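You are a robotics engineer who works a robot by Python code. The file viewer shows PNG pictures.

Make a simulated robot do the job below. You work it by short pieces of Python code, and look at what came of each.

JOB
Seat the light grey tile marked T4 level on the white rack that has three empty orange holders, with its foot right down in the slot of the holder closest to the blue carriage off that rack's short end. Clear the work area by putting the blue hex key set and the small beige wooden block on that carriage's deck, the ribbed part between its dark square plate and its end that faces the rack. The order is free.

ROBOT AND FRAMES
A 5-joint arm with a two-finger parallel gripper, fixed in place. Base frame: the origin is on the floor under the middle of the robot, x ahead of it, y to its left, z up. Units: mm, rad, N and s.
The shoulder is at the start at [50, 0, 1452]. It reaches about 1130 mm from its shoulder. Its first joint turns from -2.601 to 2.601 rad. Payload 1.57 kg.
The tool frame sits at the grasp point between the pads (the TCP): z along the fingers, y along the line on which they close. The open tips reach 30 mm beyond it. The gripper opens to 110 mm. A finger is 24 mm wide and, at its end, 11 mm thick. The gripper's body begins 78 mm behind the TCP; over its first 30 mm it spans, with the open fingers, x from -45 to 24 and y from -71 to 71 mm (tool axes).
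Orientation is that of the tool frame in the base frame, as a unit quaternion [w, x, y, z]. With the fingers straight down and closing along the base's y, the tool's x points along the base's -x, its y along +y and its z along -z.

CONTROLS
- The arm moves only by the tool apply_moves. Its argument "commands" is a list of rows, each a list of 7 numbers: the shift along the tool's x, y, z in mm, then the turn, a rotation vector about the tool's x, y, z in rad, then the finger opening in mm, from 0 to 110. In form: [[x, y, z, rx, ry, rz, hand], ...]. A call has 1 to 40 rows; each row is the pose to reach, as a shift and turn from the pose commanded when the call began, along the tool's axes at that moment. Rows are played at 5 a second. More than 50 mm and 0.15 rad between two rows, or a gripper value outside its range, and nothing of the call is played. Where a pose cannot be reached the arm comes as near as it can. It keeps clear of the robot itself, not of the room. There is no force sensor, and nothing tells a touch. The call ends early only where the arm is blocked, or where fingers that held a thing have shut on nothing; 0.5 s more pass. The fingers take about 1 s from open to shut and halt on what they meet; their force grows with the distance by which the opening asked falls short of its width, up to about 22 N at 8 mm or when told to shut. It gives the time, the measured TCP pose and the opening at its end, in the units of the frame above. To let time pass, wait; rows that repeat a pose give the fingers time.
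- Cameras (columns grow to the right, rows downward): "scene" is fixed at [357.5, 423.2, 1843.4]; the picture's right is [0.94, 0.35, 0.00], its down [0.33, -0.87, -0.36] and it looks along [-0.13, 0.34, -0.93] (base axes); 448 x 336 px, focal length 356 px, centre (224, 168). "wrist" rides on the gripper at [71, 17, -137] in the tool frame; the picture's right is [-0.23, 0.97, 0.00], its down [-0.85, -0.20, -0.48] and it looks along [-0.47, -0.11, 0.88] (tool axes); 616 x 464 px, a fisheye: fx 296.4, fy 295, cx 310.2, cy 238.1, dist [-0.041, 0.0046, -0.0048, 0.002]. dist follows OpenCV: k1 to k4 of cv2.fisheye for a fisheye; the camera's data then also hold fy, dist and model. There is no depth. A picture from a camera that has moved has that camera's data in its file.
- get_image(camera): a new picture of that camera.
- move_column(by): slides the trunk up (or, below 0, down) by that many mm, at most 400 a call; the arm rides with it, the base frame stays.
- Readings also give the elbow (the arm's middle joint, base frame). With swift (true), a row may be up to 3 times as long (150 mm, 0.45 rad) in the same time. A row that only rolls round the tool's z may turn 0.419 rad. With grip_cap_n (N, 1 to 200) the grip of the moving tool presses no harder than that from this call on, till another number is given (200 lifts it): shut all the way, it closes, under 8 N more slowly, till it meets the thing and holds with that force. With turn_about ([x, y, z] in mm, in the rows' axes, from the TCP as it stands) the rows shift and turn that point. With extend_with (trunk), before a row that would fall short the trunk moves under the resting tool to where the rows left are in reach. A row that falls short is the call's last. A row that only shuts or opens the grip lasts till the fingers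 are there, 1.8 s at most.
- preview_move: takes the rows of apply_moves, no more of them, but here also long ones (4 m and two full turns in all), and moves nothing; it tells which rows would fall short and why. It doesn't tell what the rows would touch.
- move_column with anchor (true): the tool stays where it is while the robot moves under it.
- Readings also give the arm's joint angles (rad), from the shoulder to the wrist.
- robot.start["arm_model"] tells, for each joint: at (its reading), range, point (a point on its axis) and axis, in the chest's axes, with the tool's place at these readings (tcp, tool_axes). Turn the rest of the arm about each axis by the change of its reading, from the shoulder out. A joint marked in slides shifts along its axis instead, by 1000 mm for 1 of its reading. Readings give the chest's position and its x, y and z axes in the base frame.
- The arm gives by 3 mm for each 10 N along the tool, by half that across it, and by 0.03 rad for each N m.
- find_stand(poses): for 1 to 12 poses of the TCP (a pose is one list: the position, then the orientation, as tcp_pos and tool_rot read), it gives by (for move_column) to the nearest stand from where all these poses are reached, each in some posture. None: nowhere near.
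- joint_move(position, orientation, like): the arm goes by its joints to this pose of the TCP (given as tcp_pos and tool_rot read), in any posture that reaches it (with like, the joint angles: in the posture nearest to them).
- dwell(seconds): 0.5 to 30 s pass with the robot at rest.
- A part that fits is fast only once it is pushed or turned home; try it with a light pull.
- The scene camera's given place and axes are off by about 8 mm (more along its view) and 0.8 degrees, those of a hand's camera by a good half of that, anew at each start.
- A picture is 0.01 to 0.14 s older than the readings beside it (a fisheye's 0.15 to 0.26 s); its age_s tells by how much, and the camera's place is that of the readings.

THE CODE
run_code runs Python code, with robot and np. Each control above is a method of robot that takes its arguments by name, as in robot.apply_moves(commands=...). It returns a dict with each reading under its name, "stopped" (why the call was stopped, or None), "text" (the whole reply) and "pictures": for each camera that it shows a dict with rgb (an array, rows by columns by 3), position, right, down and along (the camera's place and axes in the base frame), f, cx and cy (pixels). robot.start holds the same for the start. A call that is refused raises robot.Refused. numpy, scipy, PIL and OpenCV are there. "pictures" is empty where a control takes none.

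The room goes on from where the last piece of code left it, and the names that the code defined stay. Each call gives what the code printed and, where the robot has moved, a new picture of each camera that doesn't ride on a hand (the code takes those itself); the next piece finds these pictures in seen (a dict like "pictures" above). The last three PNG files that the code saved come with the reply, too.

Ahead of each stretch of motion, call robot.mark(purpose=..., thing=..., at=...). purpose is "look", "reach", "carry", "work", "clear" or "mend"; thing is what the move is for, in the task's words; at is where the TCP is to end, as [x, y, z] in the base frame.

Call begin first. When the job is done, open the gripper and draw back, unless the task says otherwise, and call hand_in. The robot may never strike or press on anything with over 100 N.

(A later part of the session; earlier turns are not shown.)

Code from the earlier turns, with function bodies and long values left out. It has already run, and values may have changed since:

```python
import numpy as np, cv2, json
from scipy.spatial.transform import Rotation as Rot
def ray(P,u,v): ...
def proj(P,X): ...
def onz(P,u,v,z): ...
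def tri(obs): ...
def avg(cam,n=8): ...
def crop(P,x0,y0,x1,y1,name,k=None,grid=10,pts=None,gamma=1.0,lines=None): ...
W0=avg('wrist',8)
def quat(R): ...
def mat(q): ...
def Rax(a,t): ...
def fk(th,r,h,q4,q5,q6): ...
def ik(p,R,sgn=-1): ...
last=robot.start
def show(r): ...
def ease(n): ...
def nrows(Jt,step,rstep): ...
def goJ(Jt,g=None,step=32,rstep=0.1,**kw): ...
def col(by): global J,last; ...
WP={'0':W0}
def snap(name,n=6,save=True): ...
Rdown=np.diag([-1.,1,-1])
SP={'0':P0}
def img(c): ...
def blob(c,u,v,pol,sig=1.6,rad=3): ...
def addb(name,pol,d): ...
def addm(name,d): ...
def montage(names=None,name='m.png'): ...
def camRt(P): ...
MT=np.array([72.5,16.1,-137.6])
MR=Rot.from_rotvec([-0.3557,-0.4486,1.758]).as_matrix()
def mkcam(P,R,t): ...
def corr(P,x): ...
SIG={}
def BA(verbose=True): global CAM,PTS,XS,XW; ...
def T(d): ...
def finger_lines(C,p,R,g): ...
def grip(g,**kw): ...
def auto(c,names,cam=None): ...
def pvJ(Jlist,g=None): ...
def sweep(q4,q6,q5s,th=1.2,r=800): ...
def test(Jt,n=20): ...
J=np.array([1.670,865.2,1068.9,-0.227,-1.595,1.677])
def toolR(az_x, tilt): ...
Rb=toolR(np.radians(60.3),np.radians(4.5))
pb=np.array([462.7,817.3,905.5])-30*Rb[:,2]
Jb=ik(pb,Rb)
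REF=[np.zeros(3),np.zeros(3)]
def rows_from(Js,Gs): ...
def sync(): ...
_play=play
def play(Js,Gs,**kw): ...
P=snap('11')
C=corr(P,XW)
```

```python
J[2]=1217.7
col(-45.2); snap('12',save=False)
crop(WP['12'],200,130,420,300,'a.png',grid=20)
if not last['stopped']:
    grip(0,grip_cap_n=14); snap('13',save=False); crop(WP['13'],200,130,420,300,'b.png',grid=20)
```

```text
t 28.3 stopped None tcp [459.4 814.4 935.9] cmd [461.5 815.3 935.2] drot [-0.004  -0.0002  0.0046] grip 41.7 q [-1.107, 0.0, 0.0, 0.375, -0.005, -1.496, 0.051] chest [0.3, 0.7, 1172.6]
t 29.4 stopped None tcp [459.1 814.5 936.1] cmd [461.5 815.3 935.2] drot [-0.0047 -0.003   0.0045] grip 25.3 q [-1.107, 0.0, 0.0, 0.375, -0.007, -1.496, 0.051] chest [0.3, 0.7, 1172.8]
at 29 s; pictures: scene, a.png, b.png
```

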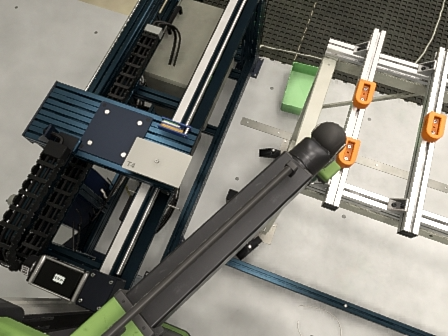

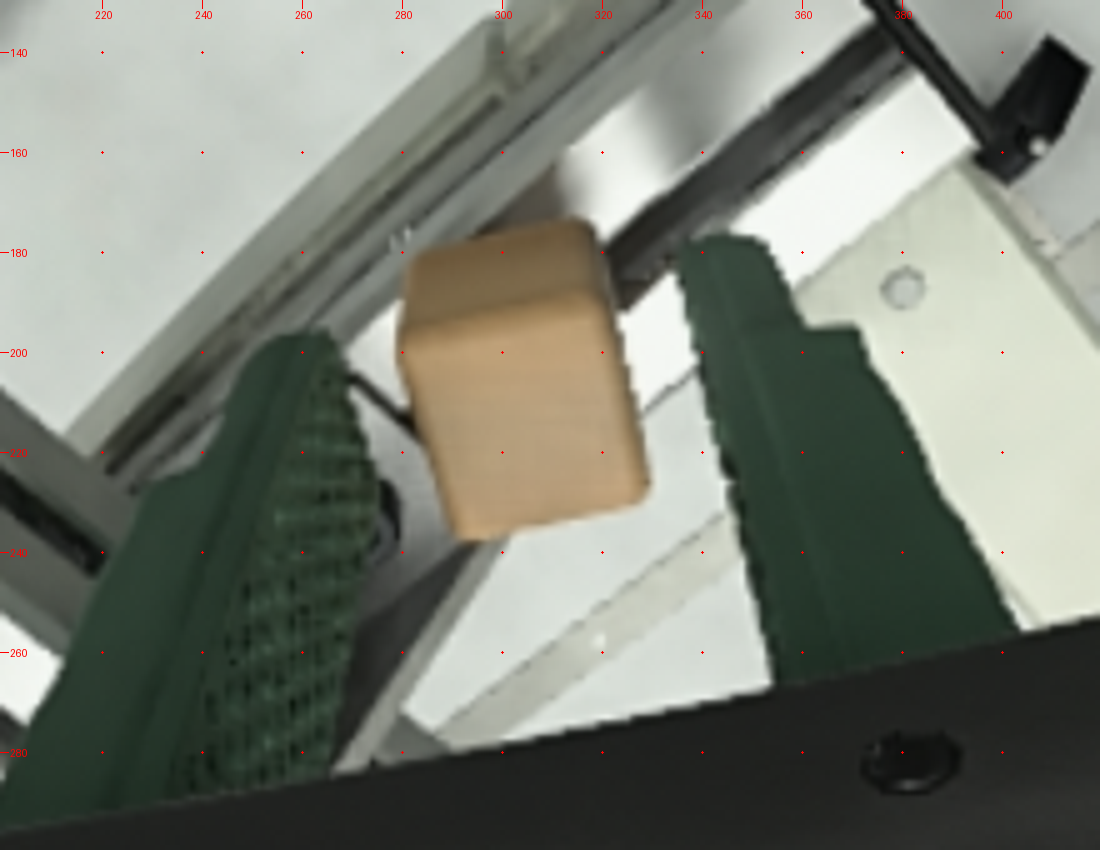

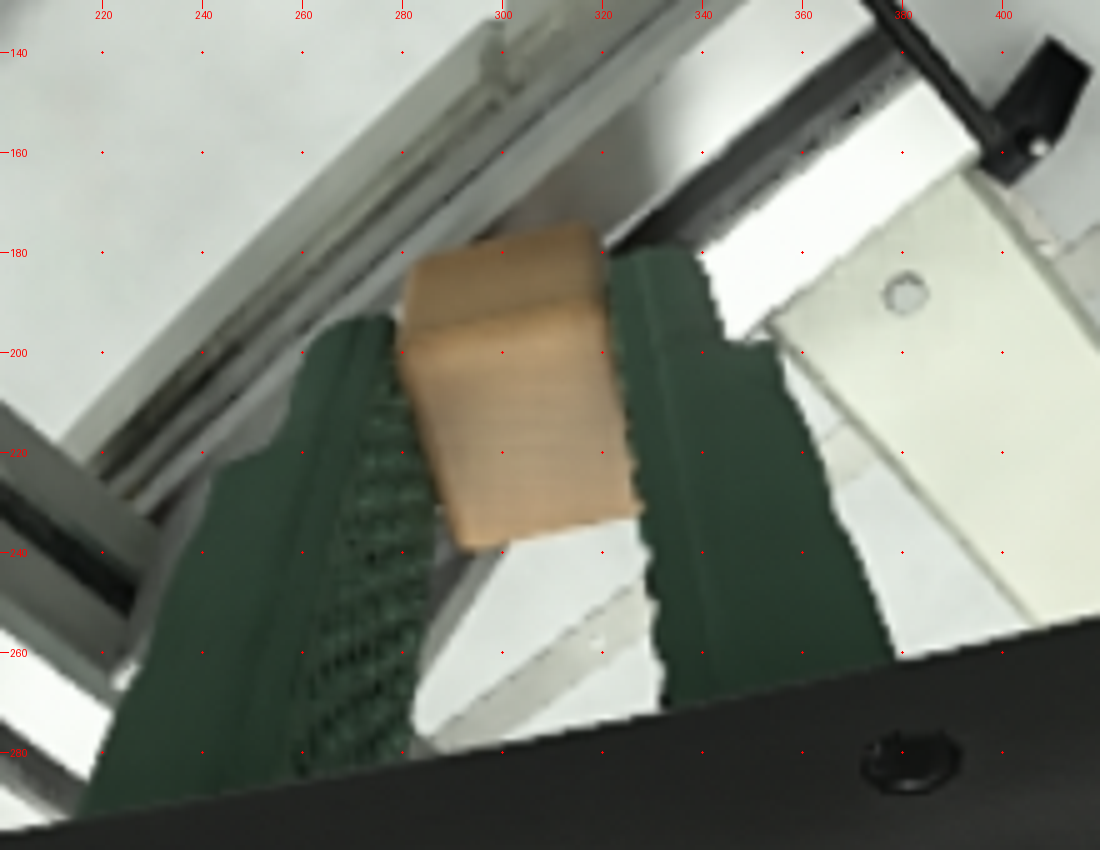

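```python
Rb2=toolR(np.radians(90),np.radians(4.5)); pb2=np.array([22,805.5,851.])
robot.mark(purpose='carry',thing='small beige wooden block',at=pb2.tolist())
col(22); sync()
Jb2=ik(pb2,Rb2); print(Jb2)
goJ(Jb2,step=30); P=snap('14')
auto('11',{'fE':(-1,10),'fF':(-1,10),'fD':(-1,10),'w1':(1,6),'w2':(1,8),'w3':(1,8),'rs1':(-1,4)})
addm('bolt1',{'11':(273.8,208)})
addb('fG',-1,{'s0':(237,178.3),'11':(392.5,90.5)})
for c in ('8','9','10'): auto(c,{'pl1':(1,5.5),'pl2':(1,6.5),'ph':(-1,6.5)})
auto('10',{'gbtn':(1,12)})
crop(WP['10'],90,50,350,260,'a.png',gamma=0.8)
crop(WP['9'],0,100,200,310,'b.png',gamma=0.8)
```

```text
t 30.5 stopped None tcp [461.4 815.6 958.2] cmd [461.5 815.3 957.2] drot [-0.0047 -0.003   0.0045] grip 25.3 q [-1.107, 0.0, 0.0, 0.375, -0.007, -1.496, 0.051] chest [0.6, 1.1, 1195.0]
[   1.60687501  787.33910817 1088.26632543   -0.00283883   -1.49230773    0.03619015]
PREVIEW would fall short: row 14, 16 (row 14: the arm can't take that pose from this posture; short by 11.0 mm and 0.017 rad; no clear posture reaches the last pose from here; with extend_with the robot looks for a place from which the rows are in reach)
Traceback (most recent call last):
  File "code28", line 6, in <module>
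    goJ(Jb2,step=30); P=snap('14')
    ~~~^^^^^^^^^^^^^
  File "code7", line 35, in goJ
    return play([J+(Jt-J)*t for t in e],[G+(g-G)*t for t in e],**kw)
  File "code26", line 7, in play
    if r is None: raise RuntimeError('preview refused')
                  ^^^^^^^^^^^^^^^^^^^^^^^^^^^^^^^^^^^^^
RuntimeError: preview refused
at 31 s; pictures: scene
```

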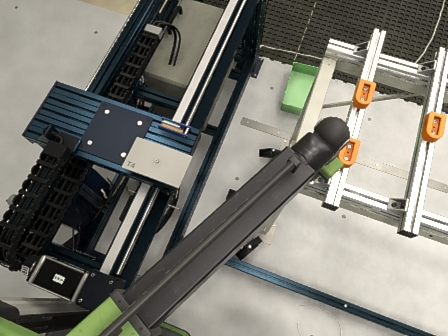

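```python
import time
def okJ(j): return 'every row' in pvJ([j])
def zrange(j):
    f=lambda dz: okJ(j+np.array([0,0,dz,0,0,0]))
    c=next((d for d in (0,2,-2,4,-4,6,-6,8,-8) if f(d)),None)
    if c is None: return None
    out=[]
    for s in (-1,1):
        a,b=c,c+s*8
        for _ in range(6):
            m=(a+b)/2
            if f(m): a=m
            else: b=m
        out.append((a+b)/2)
    return out
def calib_ref(ths=(0.9,1.25,1.6),rs=(620,860)):
    REF[0]=np.zeros(3); REF[1]=np.zeros(3); A=[];b=[]; p0=fk(*J)[0]
    for th in ths:
        for r in rs:
            j=J.copy(); j[0]=th; j[1]=r; z=zrange(j); w=np.array([50.4+r*np.cos(th),r*np.sin(th)])-p0[:2]
            print(th,r,z,end=' | ')
            if z: A.append([1,w[1],-w[0]]); b.append(-np.mean(z))
    x=np.linalg.lstsq(np.array(A),np.array(b),rcond=None)[0]; print('\nref',x.round(4),(np.array(A)@x-b).round(2))
    REF[0]=np.array([0,0,x[0]]); REF[1]=np.array([x[1],x[2],0])
t=time.time(); calib_ref(); print(time.time()-t); print(test(Jb2))
```

```text
0.9 620 [-2.1875, 2.8125] | 0.9 860 [-2.5625, 2.4375] | 1.25 620 [-1.8125, 3.1875] | 1.25 860 [-2.4375, 2.5625] | 1.6 620 [-2.4375, 2.1875] | 1.6 860 [-1.9375, 2.9375] | 
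ref [-0.1133  0.0003 -0.0004] [ 0.09 -0.17  0.42 -0.11 -0.47  0.23]
22.42754340171814
ok
at 31 s; pictures: scene
```

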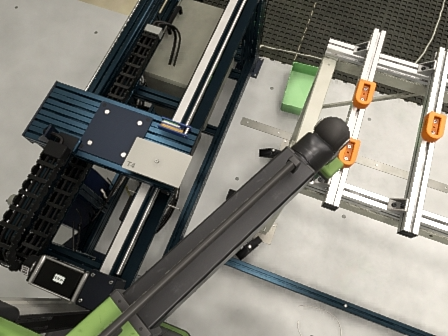

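```python
robot.mark(purpose='carry',thing='small beige wooden block',at=pb2.tolist())
goJ(Jb2,step=30); P=snap('14')
auto('11',{'fE':(-1,10),'fF':(-1,10),'fD':(-1,10),'w1':(1,6),'w2':(1,8),'w3':(1,8),'rs1':(-1,4)})
addm('bolt1',{'11':(273.8,208)})
addb('fG',-1,{'s0':(237,178.3),'11':(392.5,90.5)})
for c in ('8','9','10'): auto(c,{'pl1':(1,5.5),'pl2':(1,6.5),'ph':(-1,6.5)})
auto('10',{'gbtn':(1,12)})
crop(WP['10'],90,50,350,260,'a.png',gamma=0.8)
crop(WP['9'],0,100,200,310,'b.png',gamma=0.8)
```

```text
t 34.5 stopped None tcp [ 22.9 806.  958.5] cmd [ 22.  805.5 957.2] drot [ 0.0007 -0.0001  0.0014] grip 25.3 q [-1.606, 0.0, 0.0, 0.267, -0.002, -1.494, 0.033] chest [0.5, 1.1, 1195.0]
at 34 s; pictures: scene, w14.png, a.png, b.png
```

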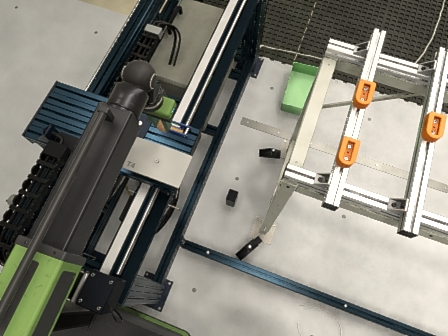

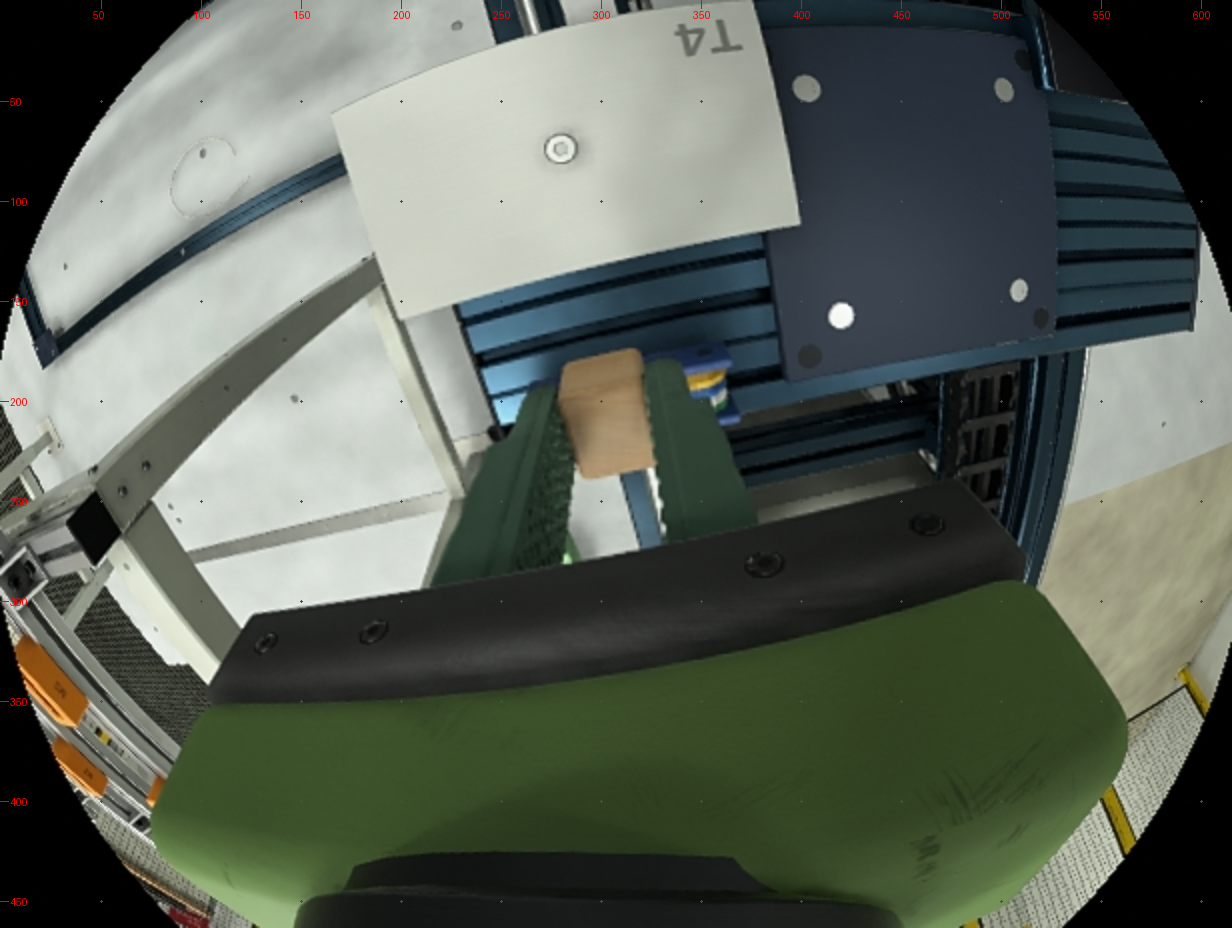

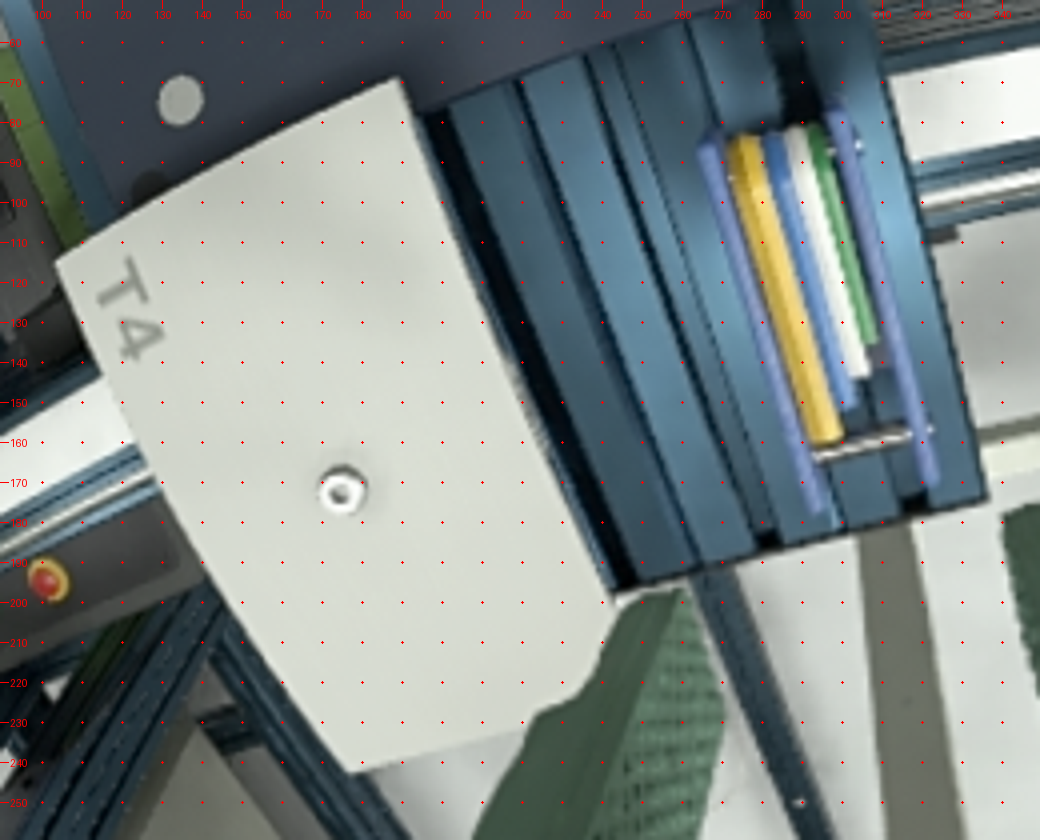

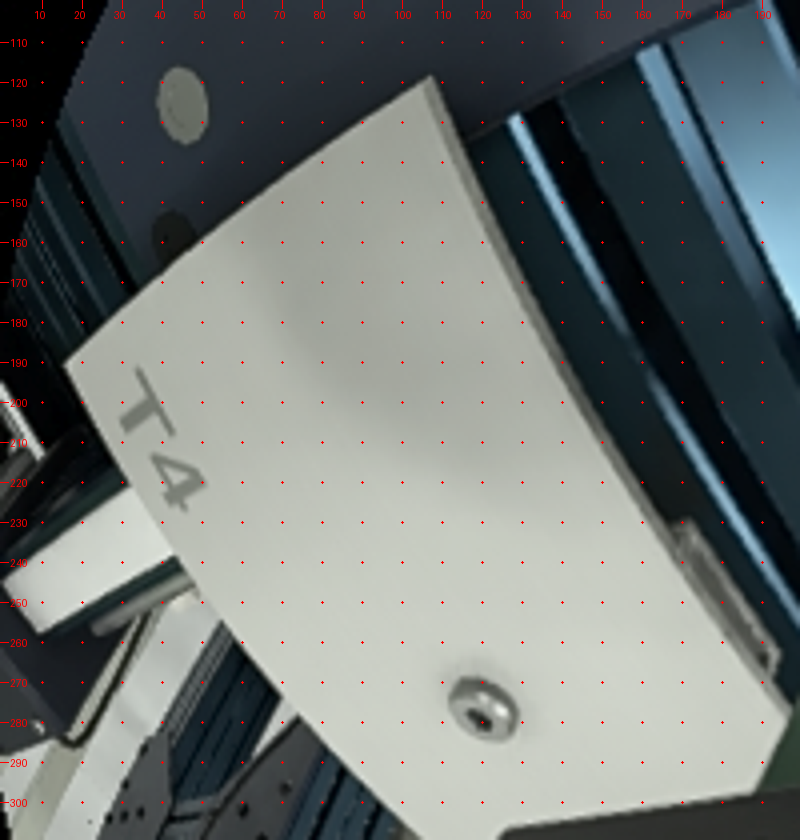

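```python
auto('14',{'pl1':(1,6.5),'pl2':(1,6.5),'pl3':(1,6),'pl4':(1,6),'ph':(-1,6),'fA':(-1,10),'fE':(-1,10),'fF':(-1,10),'fB':(-1,10),'w1':(1,6)})
addm('tA',{'10':(103.3,114.7),'9':(15.3,190.5)}); addm('tB',{'10':(188.7,68.3),'9':(106,118.3),'14':(399.7,111.2)}); addm('tD',{'10':(177,242.7),'14':(165.3,56)}); addm('tC',{'14':(200.5,159)})
addm('tscrew',{'10':(174.7,172.4),'14':(279.8,73.6),'9':(119.8,277.8)}); addm('dk1',{'10':(335.7,173.3)})
addm('rc1',{'3':(274.5,102),'11':(343.5,107)}); addm('rc2',{'3':(311.5,92.5),'11':(376,141.5)}); SIG['rc1']=SIG['rc2']=1
# average camera position readings with the tcp reading and the commanded pose
for c,P in WP.items():
    if 'raw' not in P:
        P['raw']=np.array(P['position']); R,t=camRt(P); Rt=R@MR.T
        P['position']=(t+P['tcp']+Rt@MT+(fk(*P['J'])[0]+Rt@MT if c!='8' else t))/3
BA(); montage(['tA','tB','tC','tD','tscrew','pl1','pl2','ph','rc1','rc2','dk1','fF','w1','rs1'])
print([onz(CAM['10'],*p,829).round(1) for p in [(266,87),(299,79),(294,177.5),(322.5,171)]])
```

```text
cost 88.01760500380377 scene [  2.5657  -1.666  -11.9118  -0.0122  -0.0019  -0.0022] wrist [ 3.3113  5.4166  1.556  -0.0011  0.0034  0.0106]
0 [-0.0007  0.2391  0.0602 -0.0008 -0.0001 -0.0006]
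1 [ 0.6134  0.693  -0.8768 -0.0012  0.0007 -0.0002]
10 [-0.4927 -1.7202  1.737  -0.0003  0.0004  0.002 ]
11 [ 0.8264 -0.2169 -0.1791 -0.0021 -0.0009  0.0079]
14 [-0.7216  0.2326 -0.2122 -0.0008 -0.0005  0.0003]
2 [-1.5225 -1.3216 -0.169   0.0015 -0.0024 -0.0021]
3 [ 0.0285  0.125   0.1415  0.0012  0.0021 -0.002 ]
4 [-0.0256 -0.1183 -0.291   0.0003 -0.0006 -0.0006]
5 [ 0.7741  2.1054 -1.1222  0.0019 -0.0004 -0.001 ]
6 [-0.7549 -0.5103  1.0602 -0.0014 -0.0004  0.    ]
7 [ 0.1361  0.4472 -0.4666  0.002  -0.0002  0.0004]
8 [ 0.564   0.1327  0.3236 -0.0003  0.0005  0.0002]
9 [ 0.0037 -0.2781  0.1275  0.0007  0.0012  0.0001]
mount [  66.4   18.1 -138.8] [array([1.7, 0.1]), array([-0.4,  1.1])]
fA [201.3 418.5  -1.2] {'s0': 0.3, '2': 0.1, '3': 0.1, '5': 0.5, '6': 0.1, '14': 0.2}
fB [ 801.1 1038.1    0.2] {'s0': 0.0, '2': 0.1, '4': 0.1, '5': 0.3, '6': 0.1, '14': 0.2}
fC [ 801.  1657.2    0. ] {'s0': 0.1, '2': 0.1, '4': 0.2, '5': 0.3, '6': 0.1}
fD [ 199.5 1657.3    0. ] {'s0': 0.2, '2': 0.2, '11': 0.2}
fE [801.4 418.6  -0.1] {'2': 0.2, '3': 0.0, '4': 0.1, '5': 0.0, '6': 0.2, '11': 0.3, '14': 0.1}
fF [1399.9  418.5    0.3] {'3': 0.7, '4': 0.1, '11': 0.2, '14': 0.3}
w1 [902.9 607.2  47.5] {'s0': 0.3, '2': 0.2, '3': 0.2, '11': 0.2, '14': 0.1}
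w2 [387.2 705.5  58.7] {'s0': 0.0, '3': 0.1, '0': 0.1, '1': 0.1, '5': 0.1, '6': 0.1, '11': 0.1}
w3 [ 337.1 1241.9   63.7] {'s0': 0.4, '2': 0.0, '11': 0.3}
pl1 [-94.3 717.4 812.3] {'s0': 0.2, '0': 0.1, '1': 0.2, '7': 0.3, '8': 0.0, '9': 0.2, '10': 0.2, '14': 0.2}
pl2 [-94.2 837.5 812.4] {'s0': 0.1, '0': 0.1, '1': 0.1, '7': 0.1, '8': 0.0, '9': 0.1, '10': 0.3, '14': 0.1}
pl3 [-214.2  837.4  812.4] {'s0': 0.1, '0': 0.1, '1': 0.2, '14': 0.1}
pl4 [-214.5  717.4  812.5] {'s0': 0.2, '0': 0.1, '1': 0.2, '14': 0.3}
ms1 [-26.  354.8 770.7] {'s0': 0.3, '0': 0.1, '1': 0.1, '2': 0.3}
ms2 [-26.  280.4 770.5] {'s0': 0.3, '0': 0.1, '1': 0.4, '2': 0.3}
ms3 [ 32.8 279.  770.7] {'s0': 0.0, '0': 0.0, '1': 0.1, '2': 0.1}
ms4 [ 33.3 355.1 770.5] {'s0': 0.2, '2': 0.2}
gbtn [207.8 -55.3 262.4] {'0': 0.1, '2': 0.1, '3': 0.2, '7': 0.3, '10': 0.4}
rs1 [425.4 869.9 846.3] {'s0': 0.3, '3': 0.1, '11': 0.2}
rs2 [ 425.6 1251.8  846.4] {'s0': 0.2, '3': 0.2, '2': 0.1, '0': 0.1}
tscrew [ 22.8 726.4 839.1] {'s0': 0.2, '2': 0.1, '7': 0.3, '10': 0.2, '14': 0.4, '9': 0.2}
tA [-72.7 672.7 832.4] {'s0': 0.3, '0': 0.2, '1': 0.7, '2': 0.3, '7': 0.5, '10': 0.2, '9': 0.5}
tB [-72.8 782.5 830.6] {'s0': 0.4, '0': 0.3, '1': 0.9, '7': 0.5, '10': 0.2, '9': 0.3, '14': 0.8}
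tC [117.3 781.3 831.6] {'s0': 0.1, '2': 0.6, '14': 0.4}
tD [117.9 672.5 831.6] {'s0': 0.4, '0': 0.4, '2': 0.7, '7': 0.3, '10': 0.3, '14': 0.3}
hs1 [544.6 886.9 941.1] {'s0': 0.2, '4': 0.1, '5': 0.2, '6': 0.2}
hs2 [544.5 925.7 941. ] {'s0': 0.2, '4': 0.1, '5': 0.2, '6': 0.1}
hh [544.5 906.3 941.4] {'s0': 0.2, '4': 0.0, '5': 0.1, '6': 0.0}
b1 [445.6 812.4 917.6] {'3': 0.7, '4': 0.6, 's0': 0.8, '5': 0.4, '6': 0.8}
b2 [459.8 837.2 917.4] {'3': 1.2, '4': 0.5, 's0': 0.5, '5': 0.3, '6': 0.2}
b3 [481.4 825.3 917.5] {'3': 0.3, '4': 0.6, 's0': 0.6, '5': 0.1, '6': 0.4}
b4 [466.9 800.5 917.5] {'3': 0.3, '4': 0.5, '5': 0.2, '6': 0.2}
bolt1 [498.5 821.5 898.4] {'3': 0.4, '4': 0.3, '5': 0.2, '6': 0.2, '11': 0.5}
beamc1 [522.8 748.9 928.3] {'3': 0.1, '4': 0.0}
beamc2 [559.1 749.6 930.4] {'3': 0.1, '4': 0.1}
dk1 [ 97.4 887.7 802.9] {'0': 0.6, '1': 0.7, '2': 0.4, 's0': 0.4, '7': 0.4, '10': 0.5}
dk2 [ 97.5 871.9 800.8] {'0': 0.2, '1': 0.5, '2': 0.4}
ph [-74.4 857.8 813. ] {'0': 0.3, '1': 0.9, '7': 0.3, '8': 0.0, '9': 0.2, '10': 0.0, '14': 0.3}
fG [ 199.7 1037.9    0.1] {'s0': 0.2, '11': 0.1}
rc1 [403.1 802.4 880.6] {'3': 0.9, '11': 0.8}
rc2 [401.8 839.4 886.3] {'3': 0.1, '11': 0.1}
[array([-28.4, 844.5, 829. ]), array([-27.4, 875.5, 829. ]), array([ 74.9, 843.3, 829. ]), array([ 75.5, 874.3, 829. ])]
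at 34 s; pictures: m.png
```

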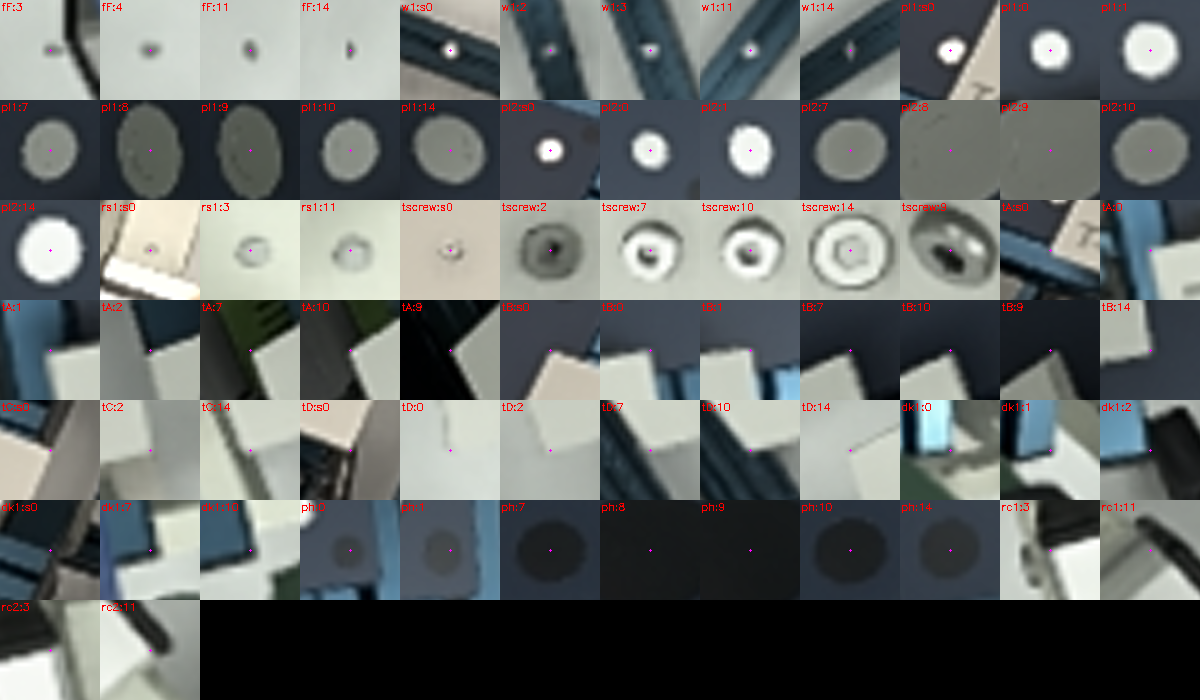

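```python
def zon(C,uv,xy):
    zs=np.arange(780,1000,0.1); e=np.linalg.norm(proj(C,np.c_[np.tile(xy,(len(zs),1)),zs])-uv,axis=1); return zs[e.argmin()].round(1),e.min().round(1)
print(zon(CAM['3'],(294.5,139.3),PTS['b1'][:2]),zon(CAM['3'],(321.5,144.3),PTS['b2'][:2]),zon(CAM['11'],(313,154.3),PTS['b1'][:2]),zon(CAM['11'],(281.5,162),PTS['b4'][:2]))
```

```text
(np.float64(889.9), np.float64(0.6)) (np.float64(888.2), np.float64(0.2)) (np.float64(891.3), np.float64(0.1)) (np.float64(892.2), np.float64(1.5))
at 34 s; pictures: none, as the robot has not moved
```

```python
col(849.9-fk(*J)[0][2]); snap('15',save=False); crop(WP['15'],200,110,420,300,'a.png',grid=20)
robot.mark(purpose='clear',thing='small beige wooden block',at=[22,805,920])
grip(42,grip_cap_n=200); snap('16')
```

```text
t 36.2 stopped None tcp [ 21.8 804.8 851.3] cmd [ 22.  805.5 849.9] drot [0.0021 0.0014 0.0015] grip 25.3 q [-1.606, 0.0, 0.0, 0.269, -0.002, -1.492, 0.033] chest [0.2, 0.1, 1088.7]
t 36.9 stopped None tcp [ 21.6 804.7 850.9] cmd [ 22.  805.5 849.9] drot [0.0021 0.0014 0.0015] grip 42.3 q [-1.606, 0.0, 0.0, 0.267, -0.002, -1.491, 0.035] chest [0.2, 0.4, 1088.5]
at 37 s; pictures: scene, a.png, w16.png
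```

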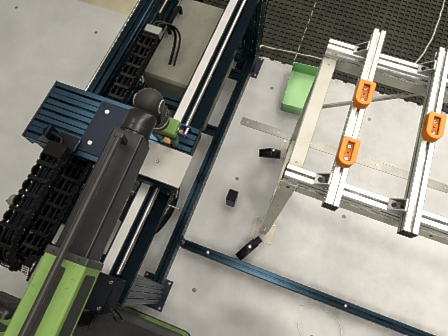

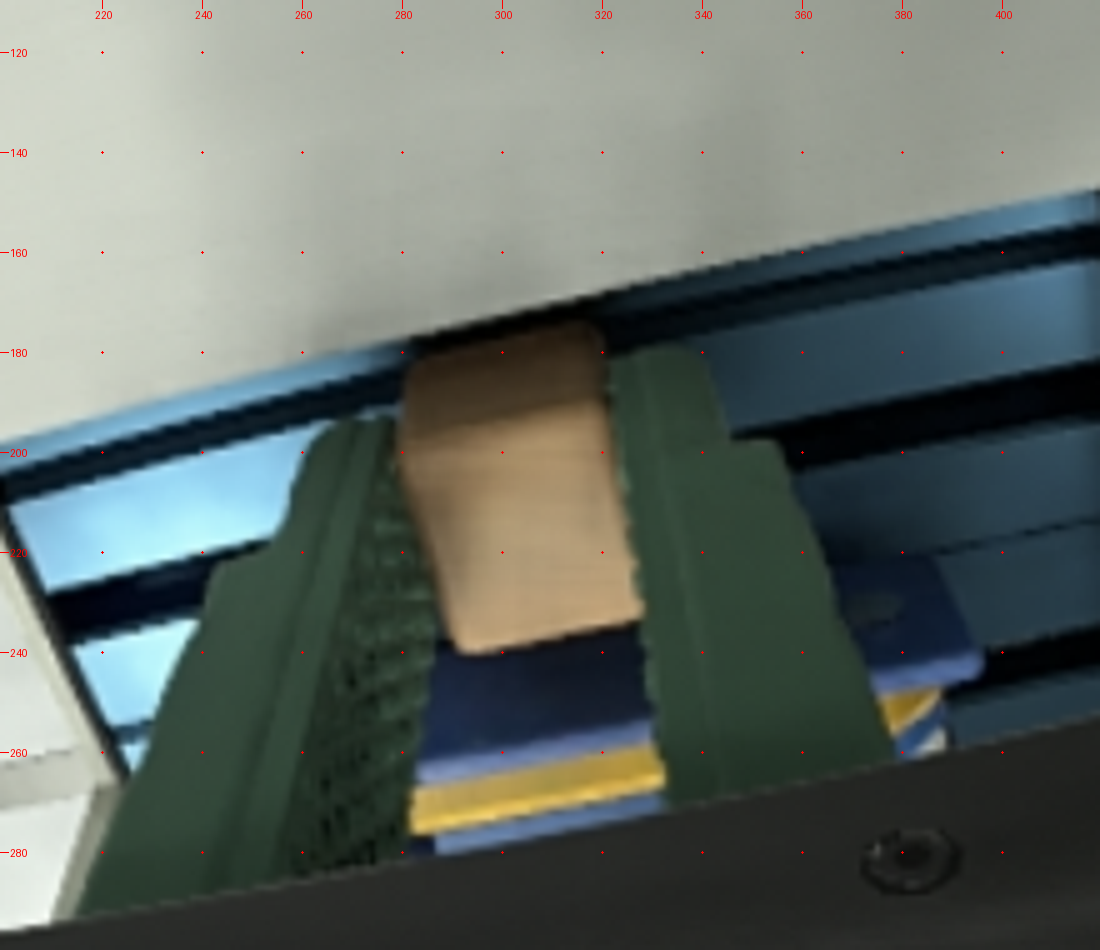

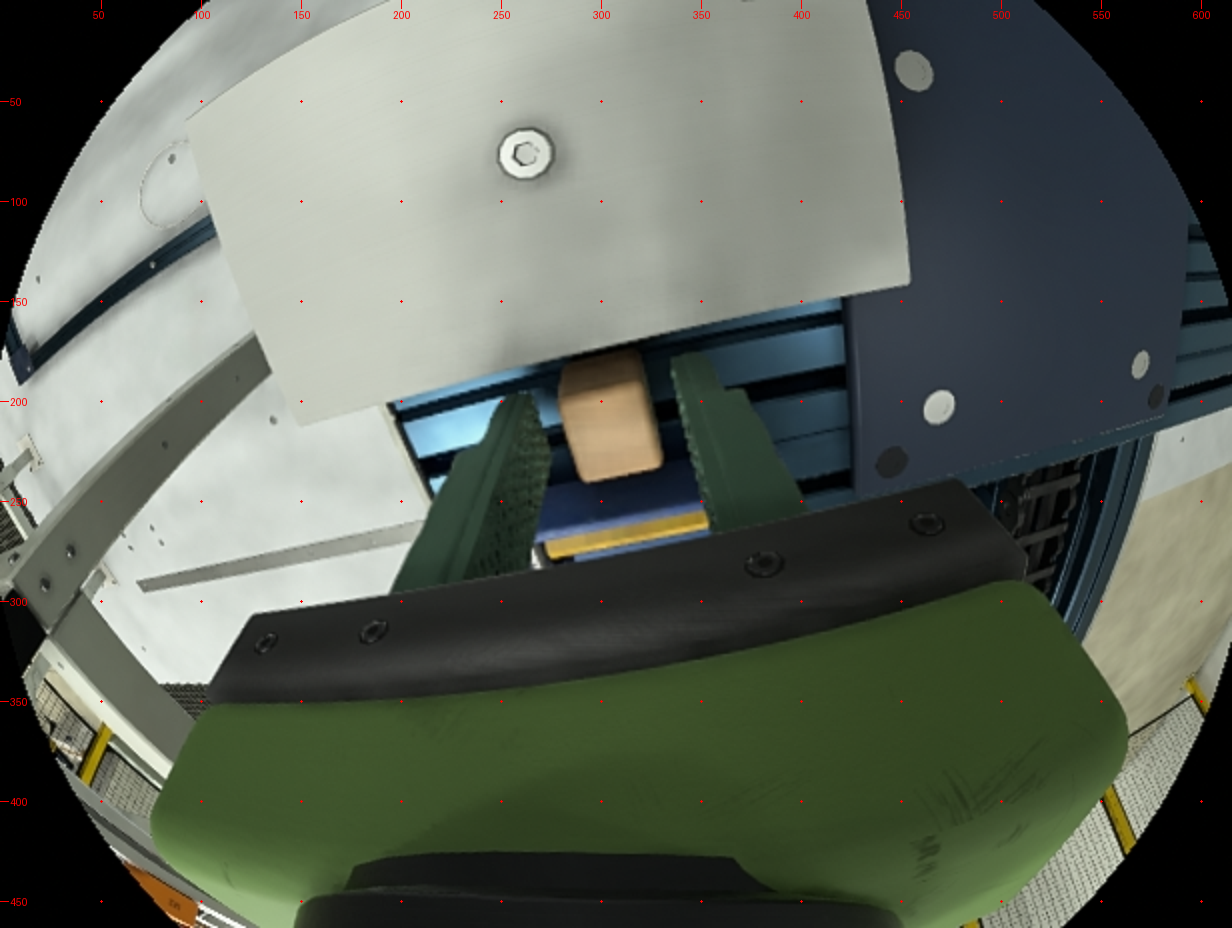

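```python
TC=corr(mkcam(W0,MR,MT),XW)
def onplane(C,uv,ax,val):
    o,d=ray(C,*uv); return o+d*(val-o[ax])/d[ax]
for uv in [(390,168),(405,166),(423,182),(433,182),(448,194),(470,215),(490,235),(215,209),(203,211),(184,236),(175,241),(150,275),(131,304)]:
    print(uv,onplane(TC,uv,0,12).round(1))
def horiz(az,pitch=0.,roll=0.):
    z=np.array([np.cos(az),np.sin(az),0]); y=np.array([0,0,1.]); R=np.stack([np.cross(y,z),y,z],1)
    return R@Rax([1,0,0],-pitch)@Rax([0,0,1],roll)
Rt=horiz(np.radians(168)); pt=np.array([115.5,724.3,830])
Jt=ik(pt,Rt); Jpre=ik(pt-60*Rt[:,2],Rt); print(Jt,Jpre,test(Jt),test(Jpre))
Rq=horiz(np.radians(78)); Jq=ik([541.6,813.4,968],Rq); print(Jq,test(Jq))
crop(WP['10'],200,130,250,190,'a.png',gamma=0.6); crop(WP['8'],150,210,220,290,'b.png',gamma=0.6)
```

```text
(390, 168) [12.  55.5 29.4]
(405, 166) [12.  64.7 27.8]
(423, 182) [12.  64.7 -3.3]
(433, 182) [12.  69.3 -5.8]
(448, 194) [ 12.   69.8 -23.2]
(470, 215) [ 12.   69.3 -45.9]
(490, 235) [ 12.   69.  -62.3]
(215, 209) [ 12.  -56.   28.8]
(203, 211) [ 12.  -65.9  31.5]
(184, 236) [ 12.  -66.2  -3. ]
(175, 241) [ 12.  -70.8  -6.8]
(150, 275) [ 12.  -71.4 -39.4]
(131, 304) [ 12.  -71.2 -60.7]
[  1.15507386 737.64618773 830.           1.57079633  -1.77707929  -0.        ] [  1.0769227  752.23156993 830.           1.57079633  -1.85523044  -0.        ] ok ok
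[  0.92042347 729.52813178 968.           1.57079633  -0.44093334   0.        ] ok
at 37 s; pictures: scene, a.png, b.png
```

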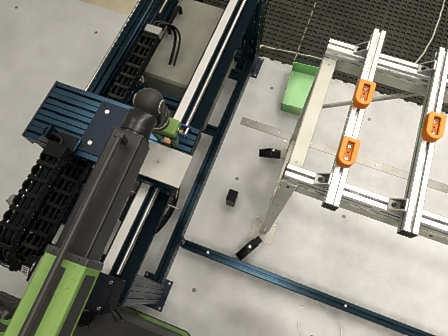

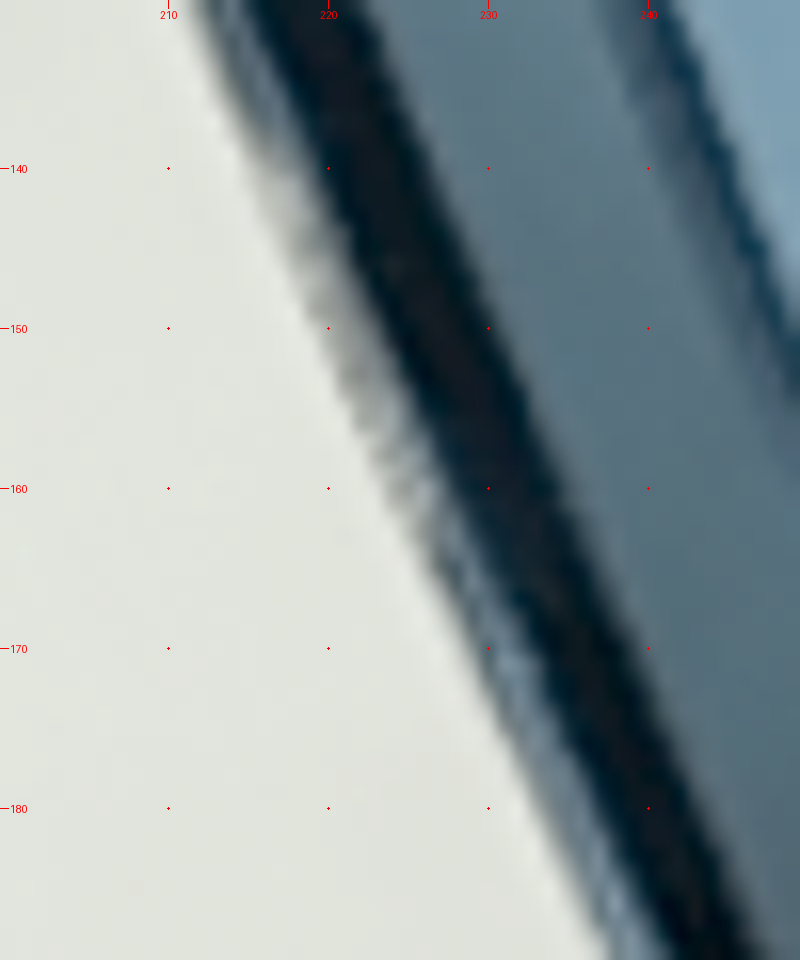

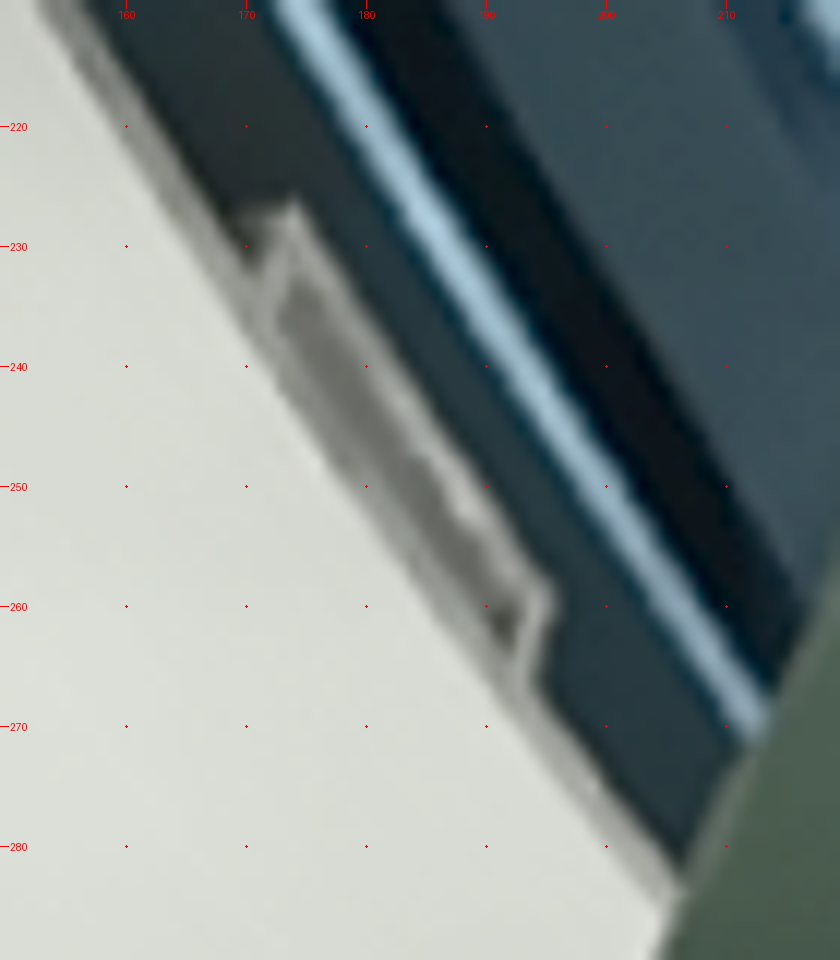

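```python
print(T({'8':(174,226.5),'10':(217,139)}),T({'8':(196,259),'10':(228,163)}))
def horizB(az,pitch=0.,roll=0.):
    z=np.array([np.cos(az),np.sin(az),0]); y=np.array([0,0,-1.]); R=np.stack([np.cross(y,z),y,z],1)
    return R@Rax([1,0,0],pitch)@Rax([0,0,1],roll)
Jpre=ik([160,715,830],horizB(np.radians(177)),1); Jt=ik([97.6,743.6,830],horizB(np.radians(182.5)),1); Jq=ik([469.5,889.9,968],horizB(np.radians(2.5)),-1)
print(Jpre,Jt,Jq)
def sm(t): t=np.clip(t,0,1); return t*t*(3-2*t)
def resample(f,step=34,rstep=0.125,smin=0.3):
    ss=np.linspace(0,1,801); ps=[fk(*f(s)) for s in ss]
    c=np.r_[0,np.cumsum([max(np.linalg.norm(a[0]-b[0])/step,Rot.from_matrix(a[1].T@b[1]).magnitude()/rstep) for a,b in zip(ps,ps[1:])])]
    n=3
    while True:
        i=np.arange(n); w=np.minimum(1,smin+0.28*np.minimum(i,n-1-i))
        if w.sum()>=c[-1]: break
        n+=1
    return [f(s) for s in np.interp(np.cumsum(w)/w.sum()*c[-1],c,ss)]
def path1(s):
    j=J+(Jpre-J)*s; j[2]=J[2]; j[3]=J[3]+(Jpre[3]-J[3])*(0.5*sm(s/0.41)+0.5*sm((s-0.45)/0.45)); return j
L=resample(path1,40,0.135); print(len(L)); print(pvJ(L))
for j in L[::2]: print(j.round(2),fk(*j)[0].round())
```

```text
(array([  9.4, 778.6, 821.5]), [[0.7, 0.3], [-0.4, -0.2]]) (array([ 39.6, 779.1, 821.6]), [[0.9, 0.3], [-0.6, -0.2]])
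[  1.11171189 783.6882314  830.          -1.57079633   1.97752089   0.        ] [  1.20943467 806.03837092 830.          -1.57079633   1.97579121   0.        ] [  1.36747935 898.01572972 968.          -1.57079633  -1.32384611  -0.        ]
30
every row is in reach
[   1.6   787.3  1087.17   -0.     -1.45    0.04] [ 27. 815. 851.]
[   1.58  787.11 1087.17   -0.05   -1.27    0.03] [ 59. 858. 860.]
[   1.54  786.86 1087.17   -0.19   -1.04    0.03] [115. 906. 885.]
[   1.51  786.64 1087.17   -0.36   -0.83    0.03] [167. 942. 923.]
[   1.48  786.42 1087.17   -0.53   -0.62    0.03] [206. 970. 968.]
[   1.45  786.18 1087.17   -0.69   -0.39    0.02] [ 229.  992. 1017.]
[   1.41  785.9  1087.17   -0.78   -0.12    0.02] [ 233. 1006. 1067.]
[   1.37  785.59 1087.17   -0.8     0.17    0.02] [ 226. 1005. 1115.]
[   1.33  785.31 1087.17   -0.9     0.44    0.02] [ 211.  991. 1150.]
[   1.3   785.05 1087.17   -1.05    0.68    0.01] [ 188.  969. 1161.]
[   1.26  784.81 1087.17   -1.22    0.91    0.01] [ 163.  941. 1151.]
[   1.23  784.56 1087.17   -1.39    1.15    0.01] [ 144.  903. 1126.]
[   1.19  784.28 1087.17   -1.53    1.41    0.01] [ 136.  851. 1097.]
[   1.15  783.97 1087.17   -1.57    1.71    0.  ] [ 142.  781. 1087.]
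[   1.12  783.73 1087.17   -1.57    1.93    0.  ] [ 156.  726. 1087.]
at 37 s; pictures: scene
```

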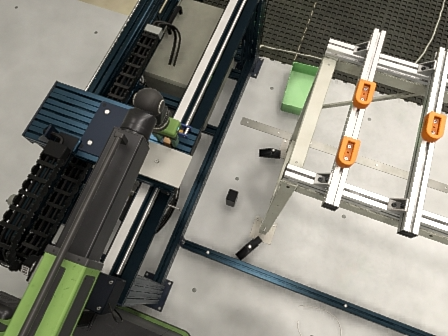

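```python
col(32)
robot.mark(purpose='reach',thing='light grey tile marked T4',at=[97.6,743.6,830])
def path1(s):
    j=J+(Jpre-J)*s; j[2]=J[2]; j[3]=J[3]+(Jpre[3]-J[3])*(0.75*sm(s/0.41)+0.25*sm((s-0.45)/0.35)); return j
L=resample(path1,40,0.135); print(len(L))
play(L,list(np.interp(np.arange(len(L)),[2,8],[42,15])))
if not last['stopped']:
    snap('17',save=False)
    col(900-J[2]); snap('18'); SP['18']=avg('scene',4); crop(SP['18'],20,90,340,336,'a.png',grid=20)
```

```text
t 37.9 stopped None tcp [ 21.7 806.6 882.1] cmd [ 22.  805.5 881.9] drot [ 0.0007 -0.0001  0.0014] grip 42.3 q [-1.606, 0.0, 0.0, 0.267, -0.002, -1.491, 0.035] chest [-0.3, -0.7, 1119.7]
30
t 44.4 stopped None tcp [ 159.8  715.2 1120.6] cmd [ 160.   715.  1119.2] drot [-0.0011 -0.003  -0.0047] grip 15.1 q [-1.112, 0.0, 0.0, 0.264, -1.573, 1.972, 0.002] chest [0.5, 0.8, 1120.4]
t 47.3 stopped None tcp [158.7 716.7 901.3] cmd [160. 715. 900.] drot [-0.001  -0.001  -0.0027] grip 15.1 q [-1.112, 0.0, 0.0, 0.264, -1.571, 1.974, 0.002] chest [0.1, 0.9, 901.8]
at 47 s; pictures: scene, w18.png, a.png
```

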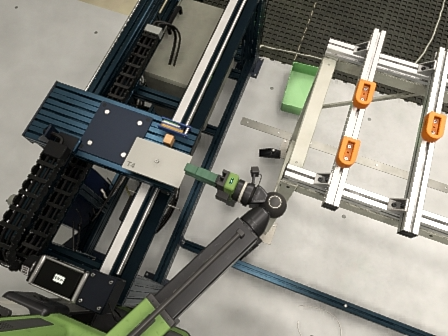

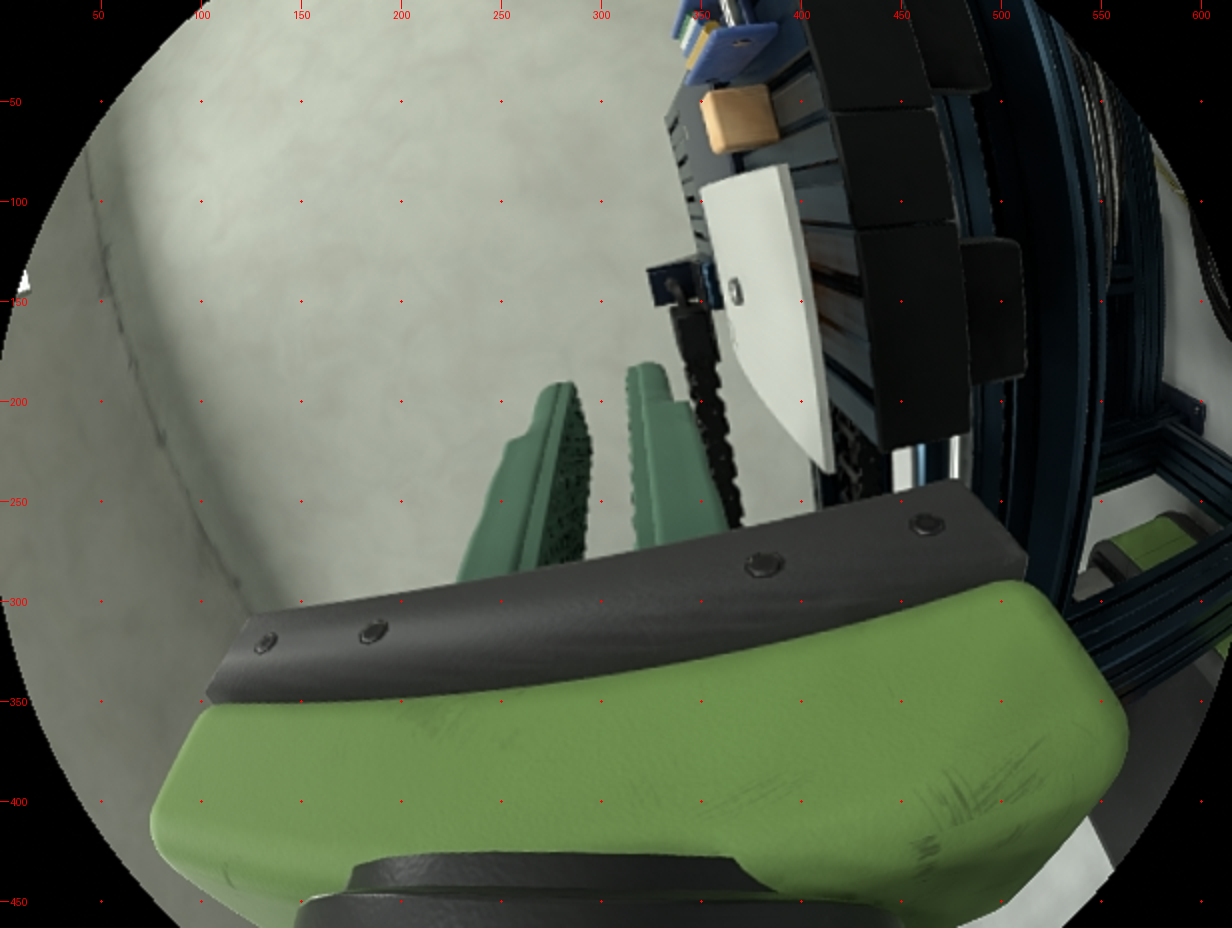

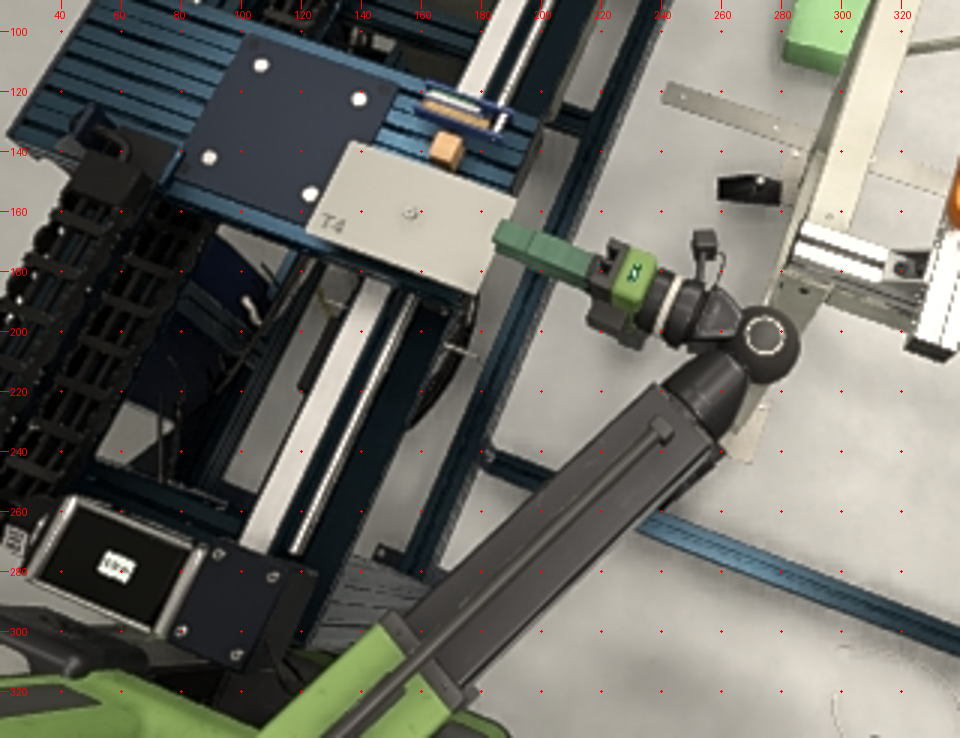

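```python
C=corr(WP['18'],XW); print(C['position'])
crop(WP['18'],330,60,470,250,'a.png',pts=proj(C,np.array([PTS[n] for n in ('tA','tB','tC','tD','tscrew','dk1')])))
col(-71.5); P=snap('19',n=12)
crop(P,250,50,400,290,'b.png',gamma=0.6)
```

```text
[298.9747411  773.22650616 883.03826496]
t 48.6 stopped None tcp [159.9 716.6 830.4] cmd [160.  715.  828.5] drot [-0.0031 -0.0029 -0.0027] grip 15.1 q [-1.112, 0.0, 0.0, 0.264, -1.571, 1.974, 0.002] chest [-0.4, 1.1, 829.0]
at 49 s; pictures: scene, a.png, w19.png, b.png
```

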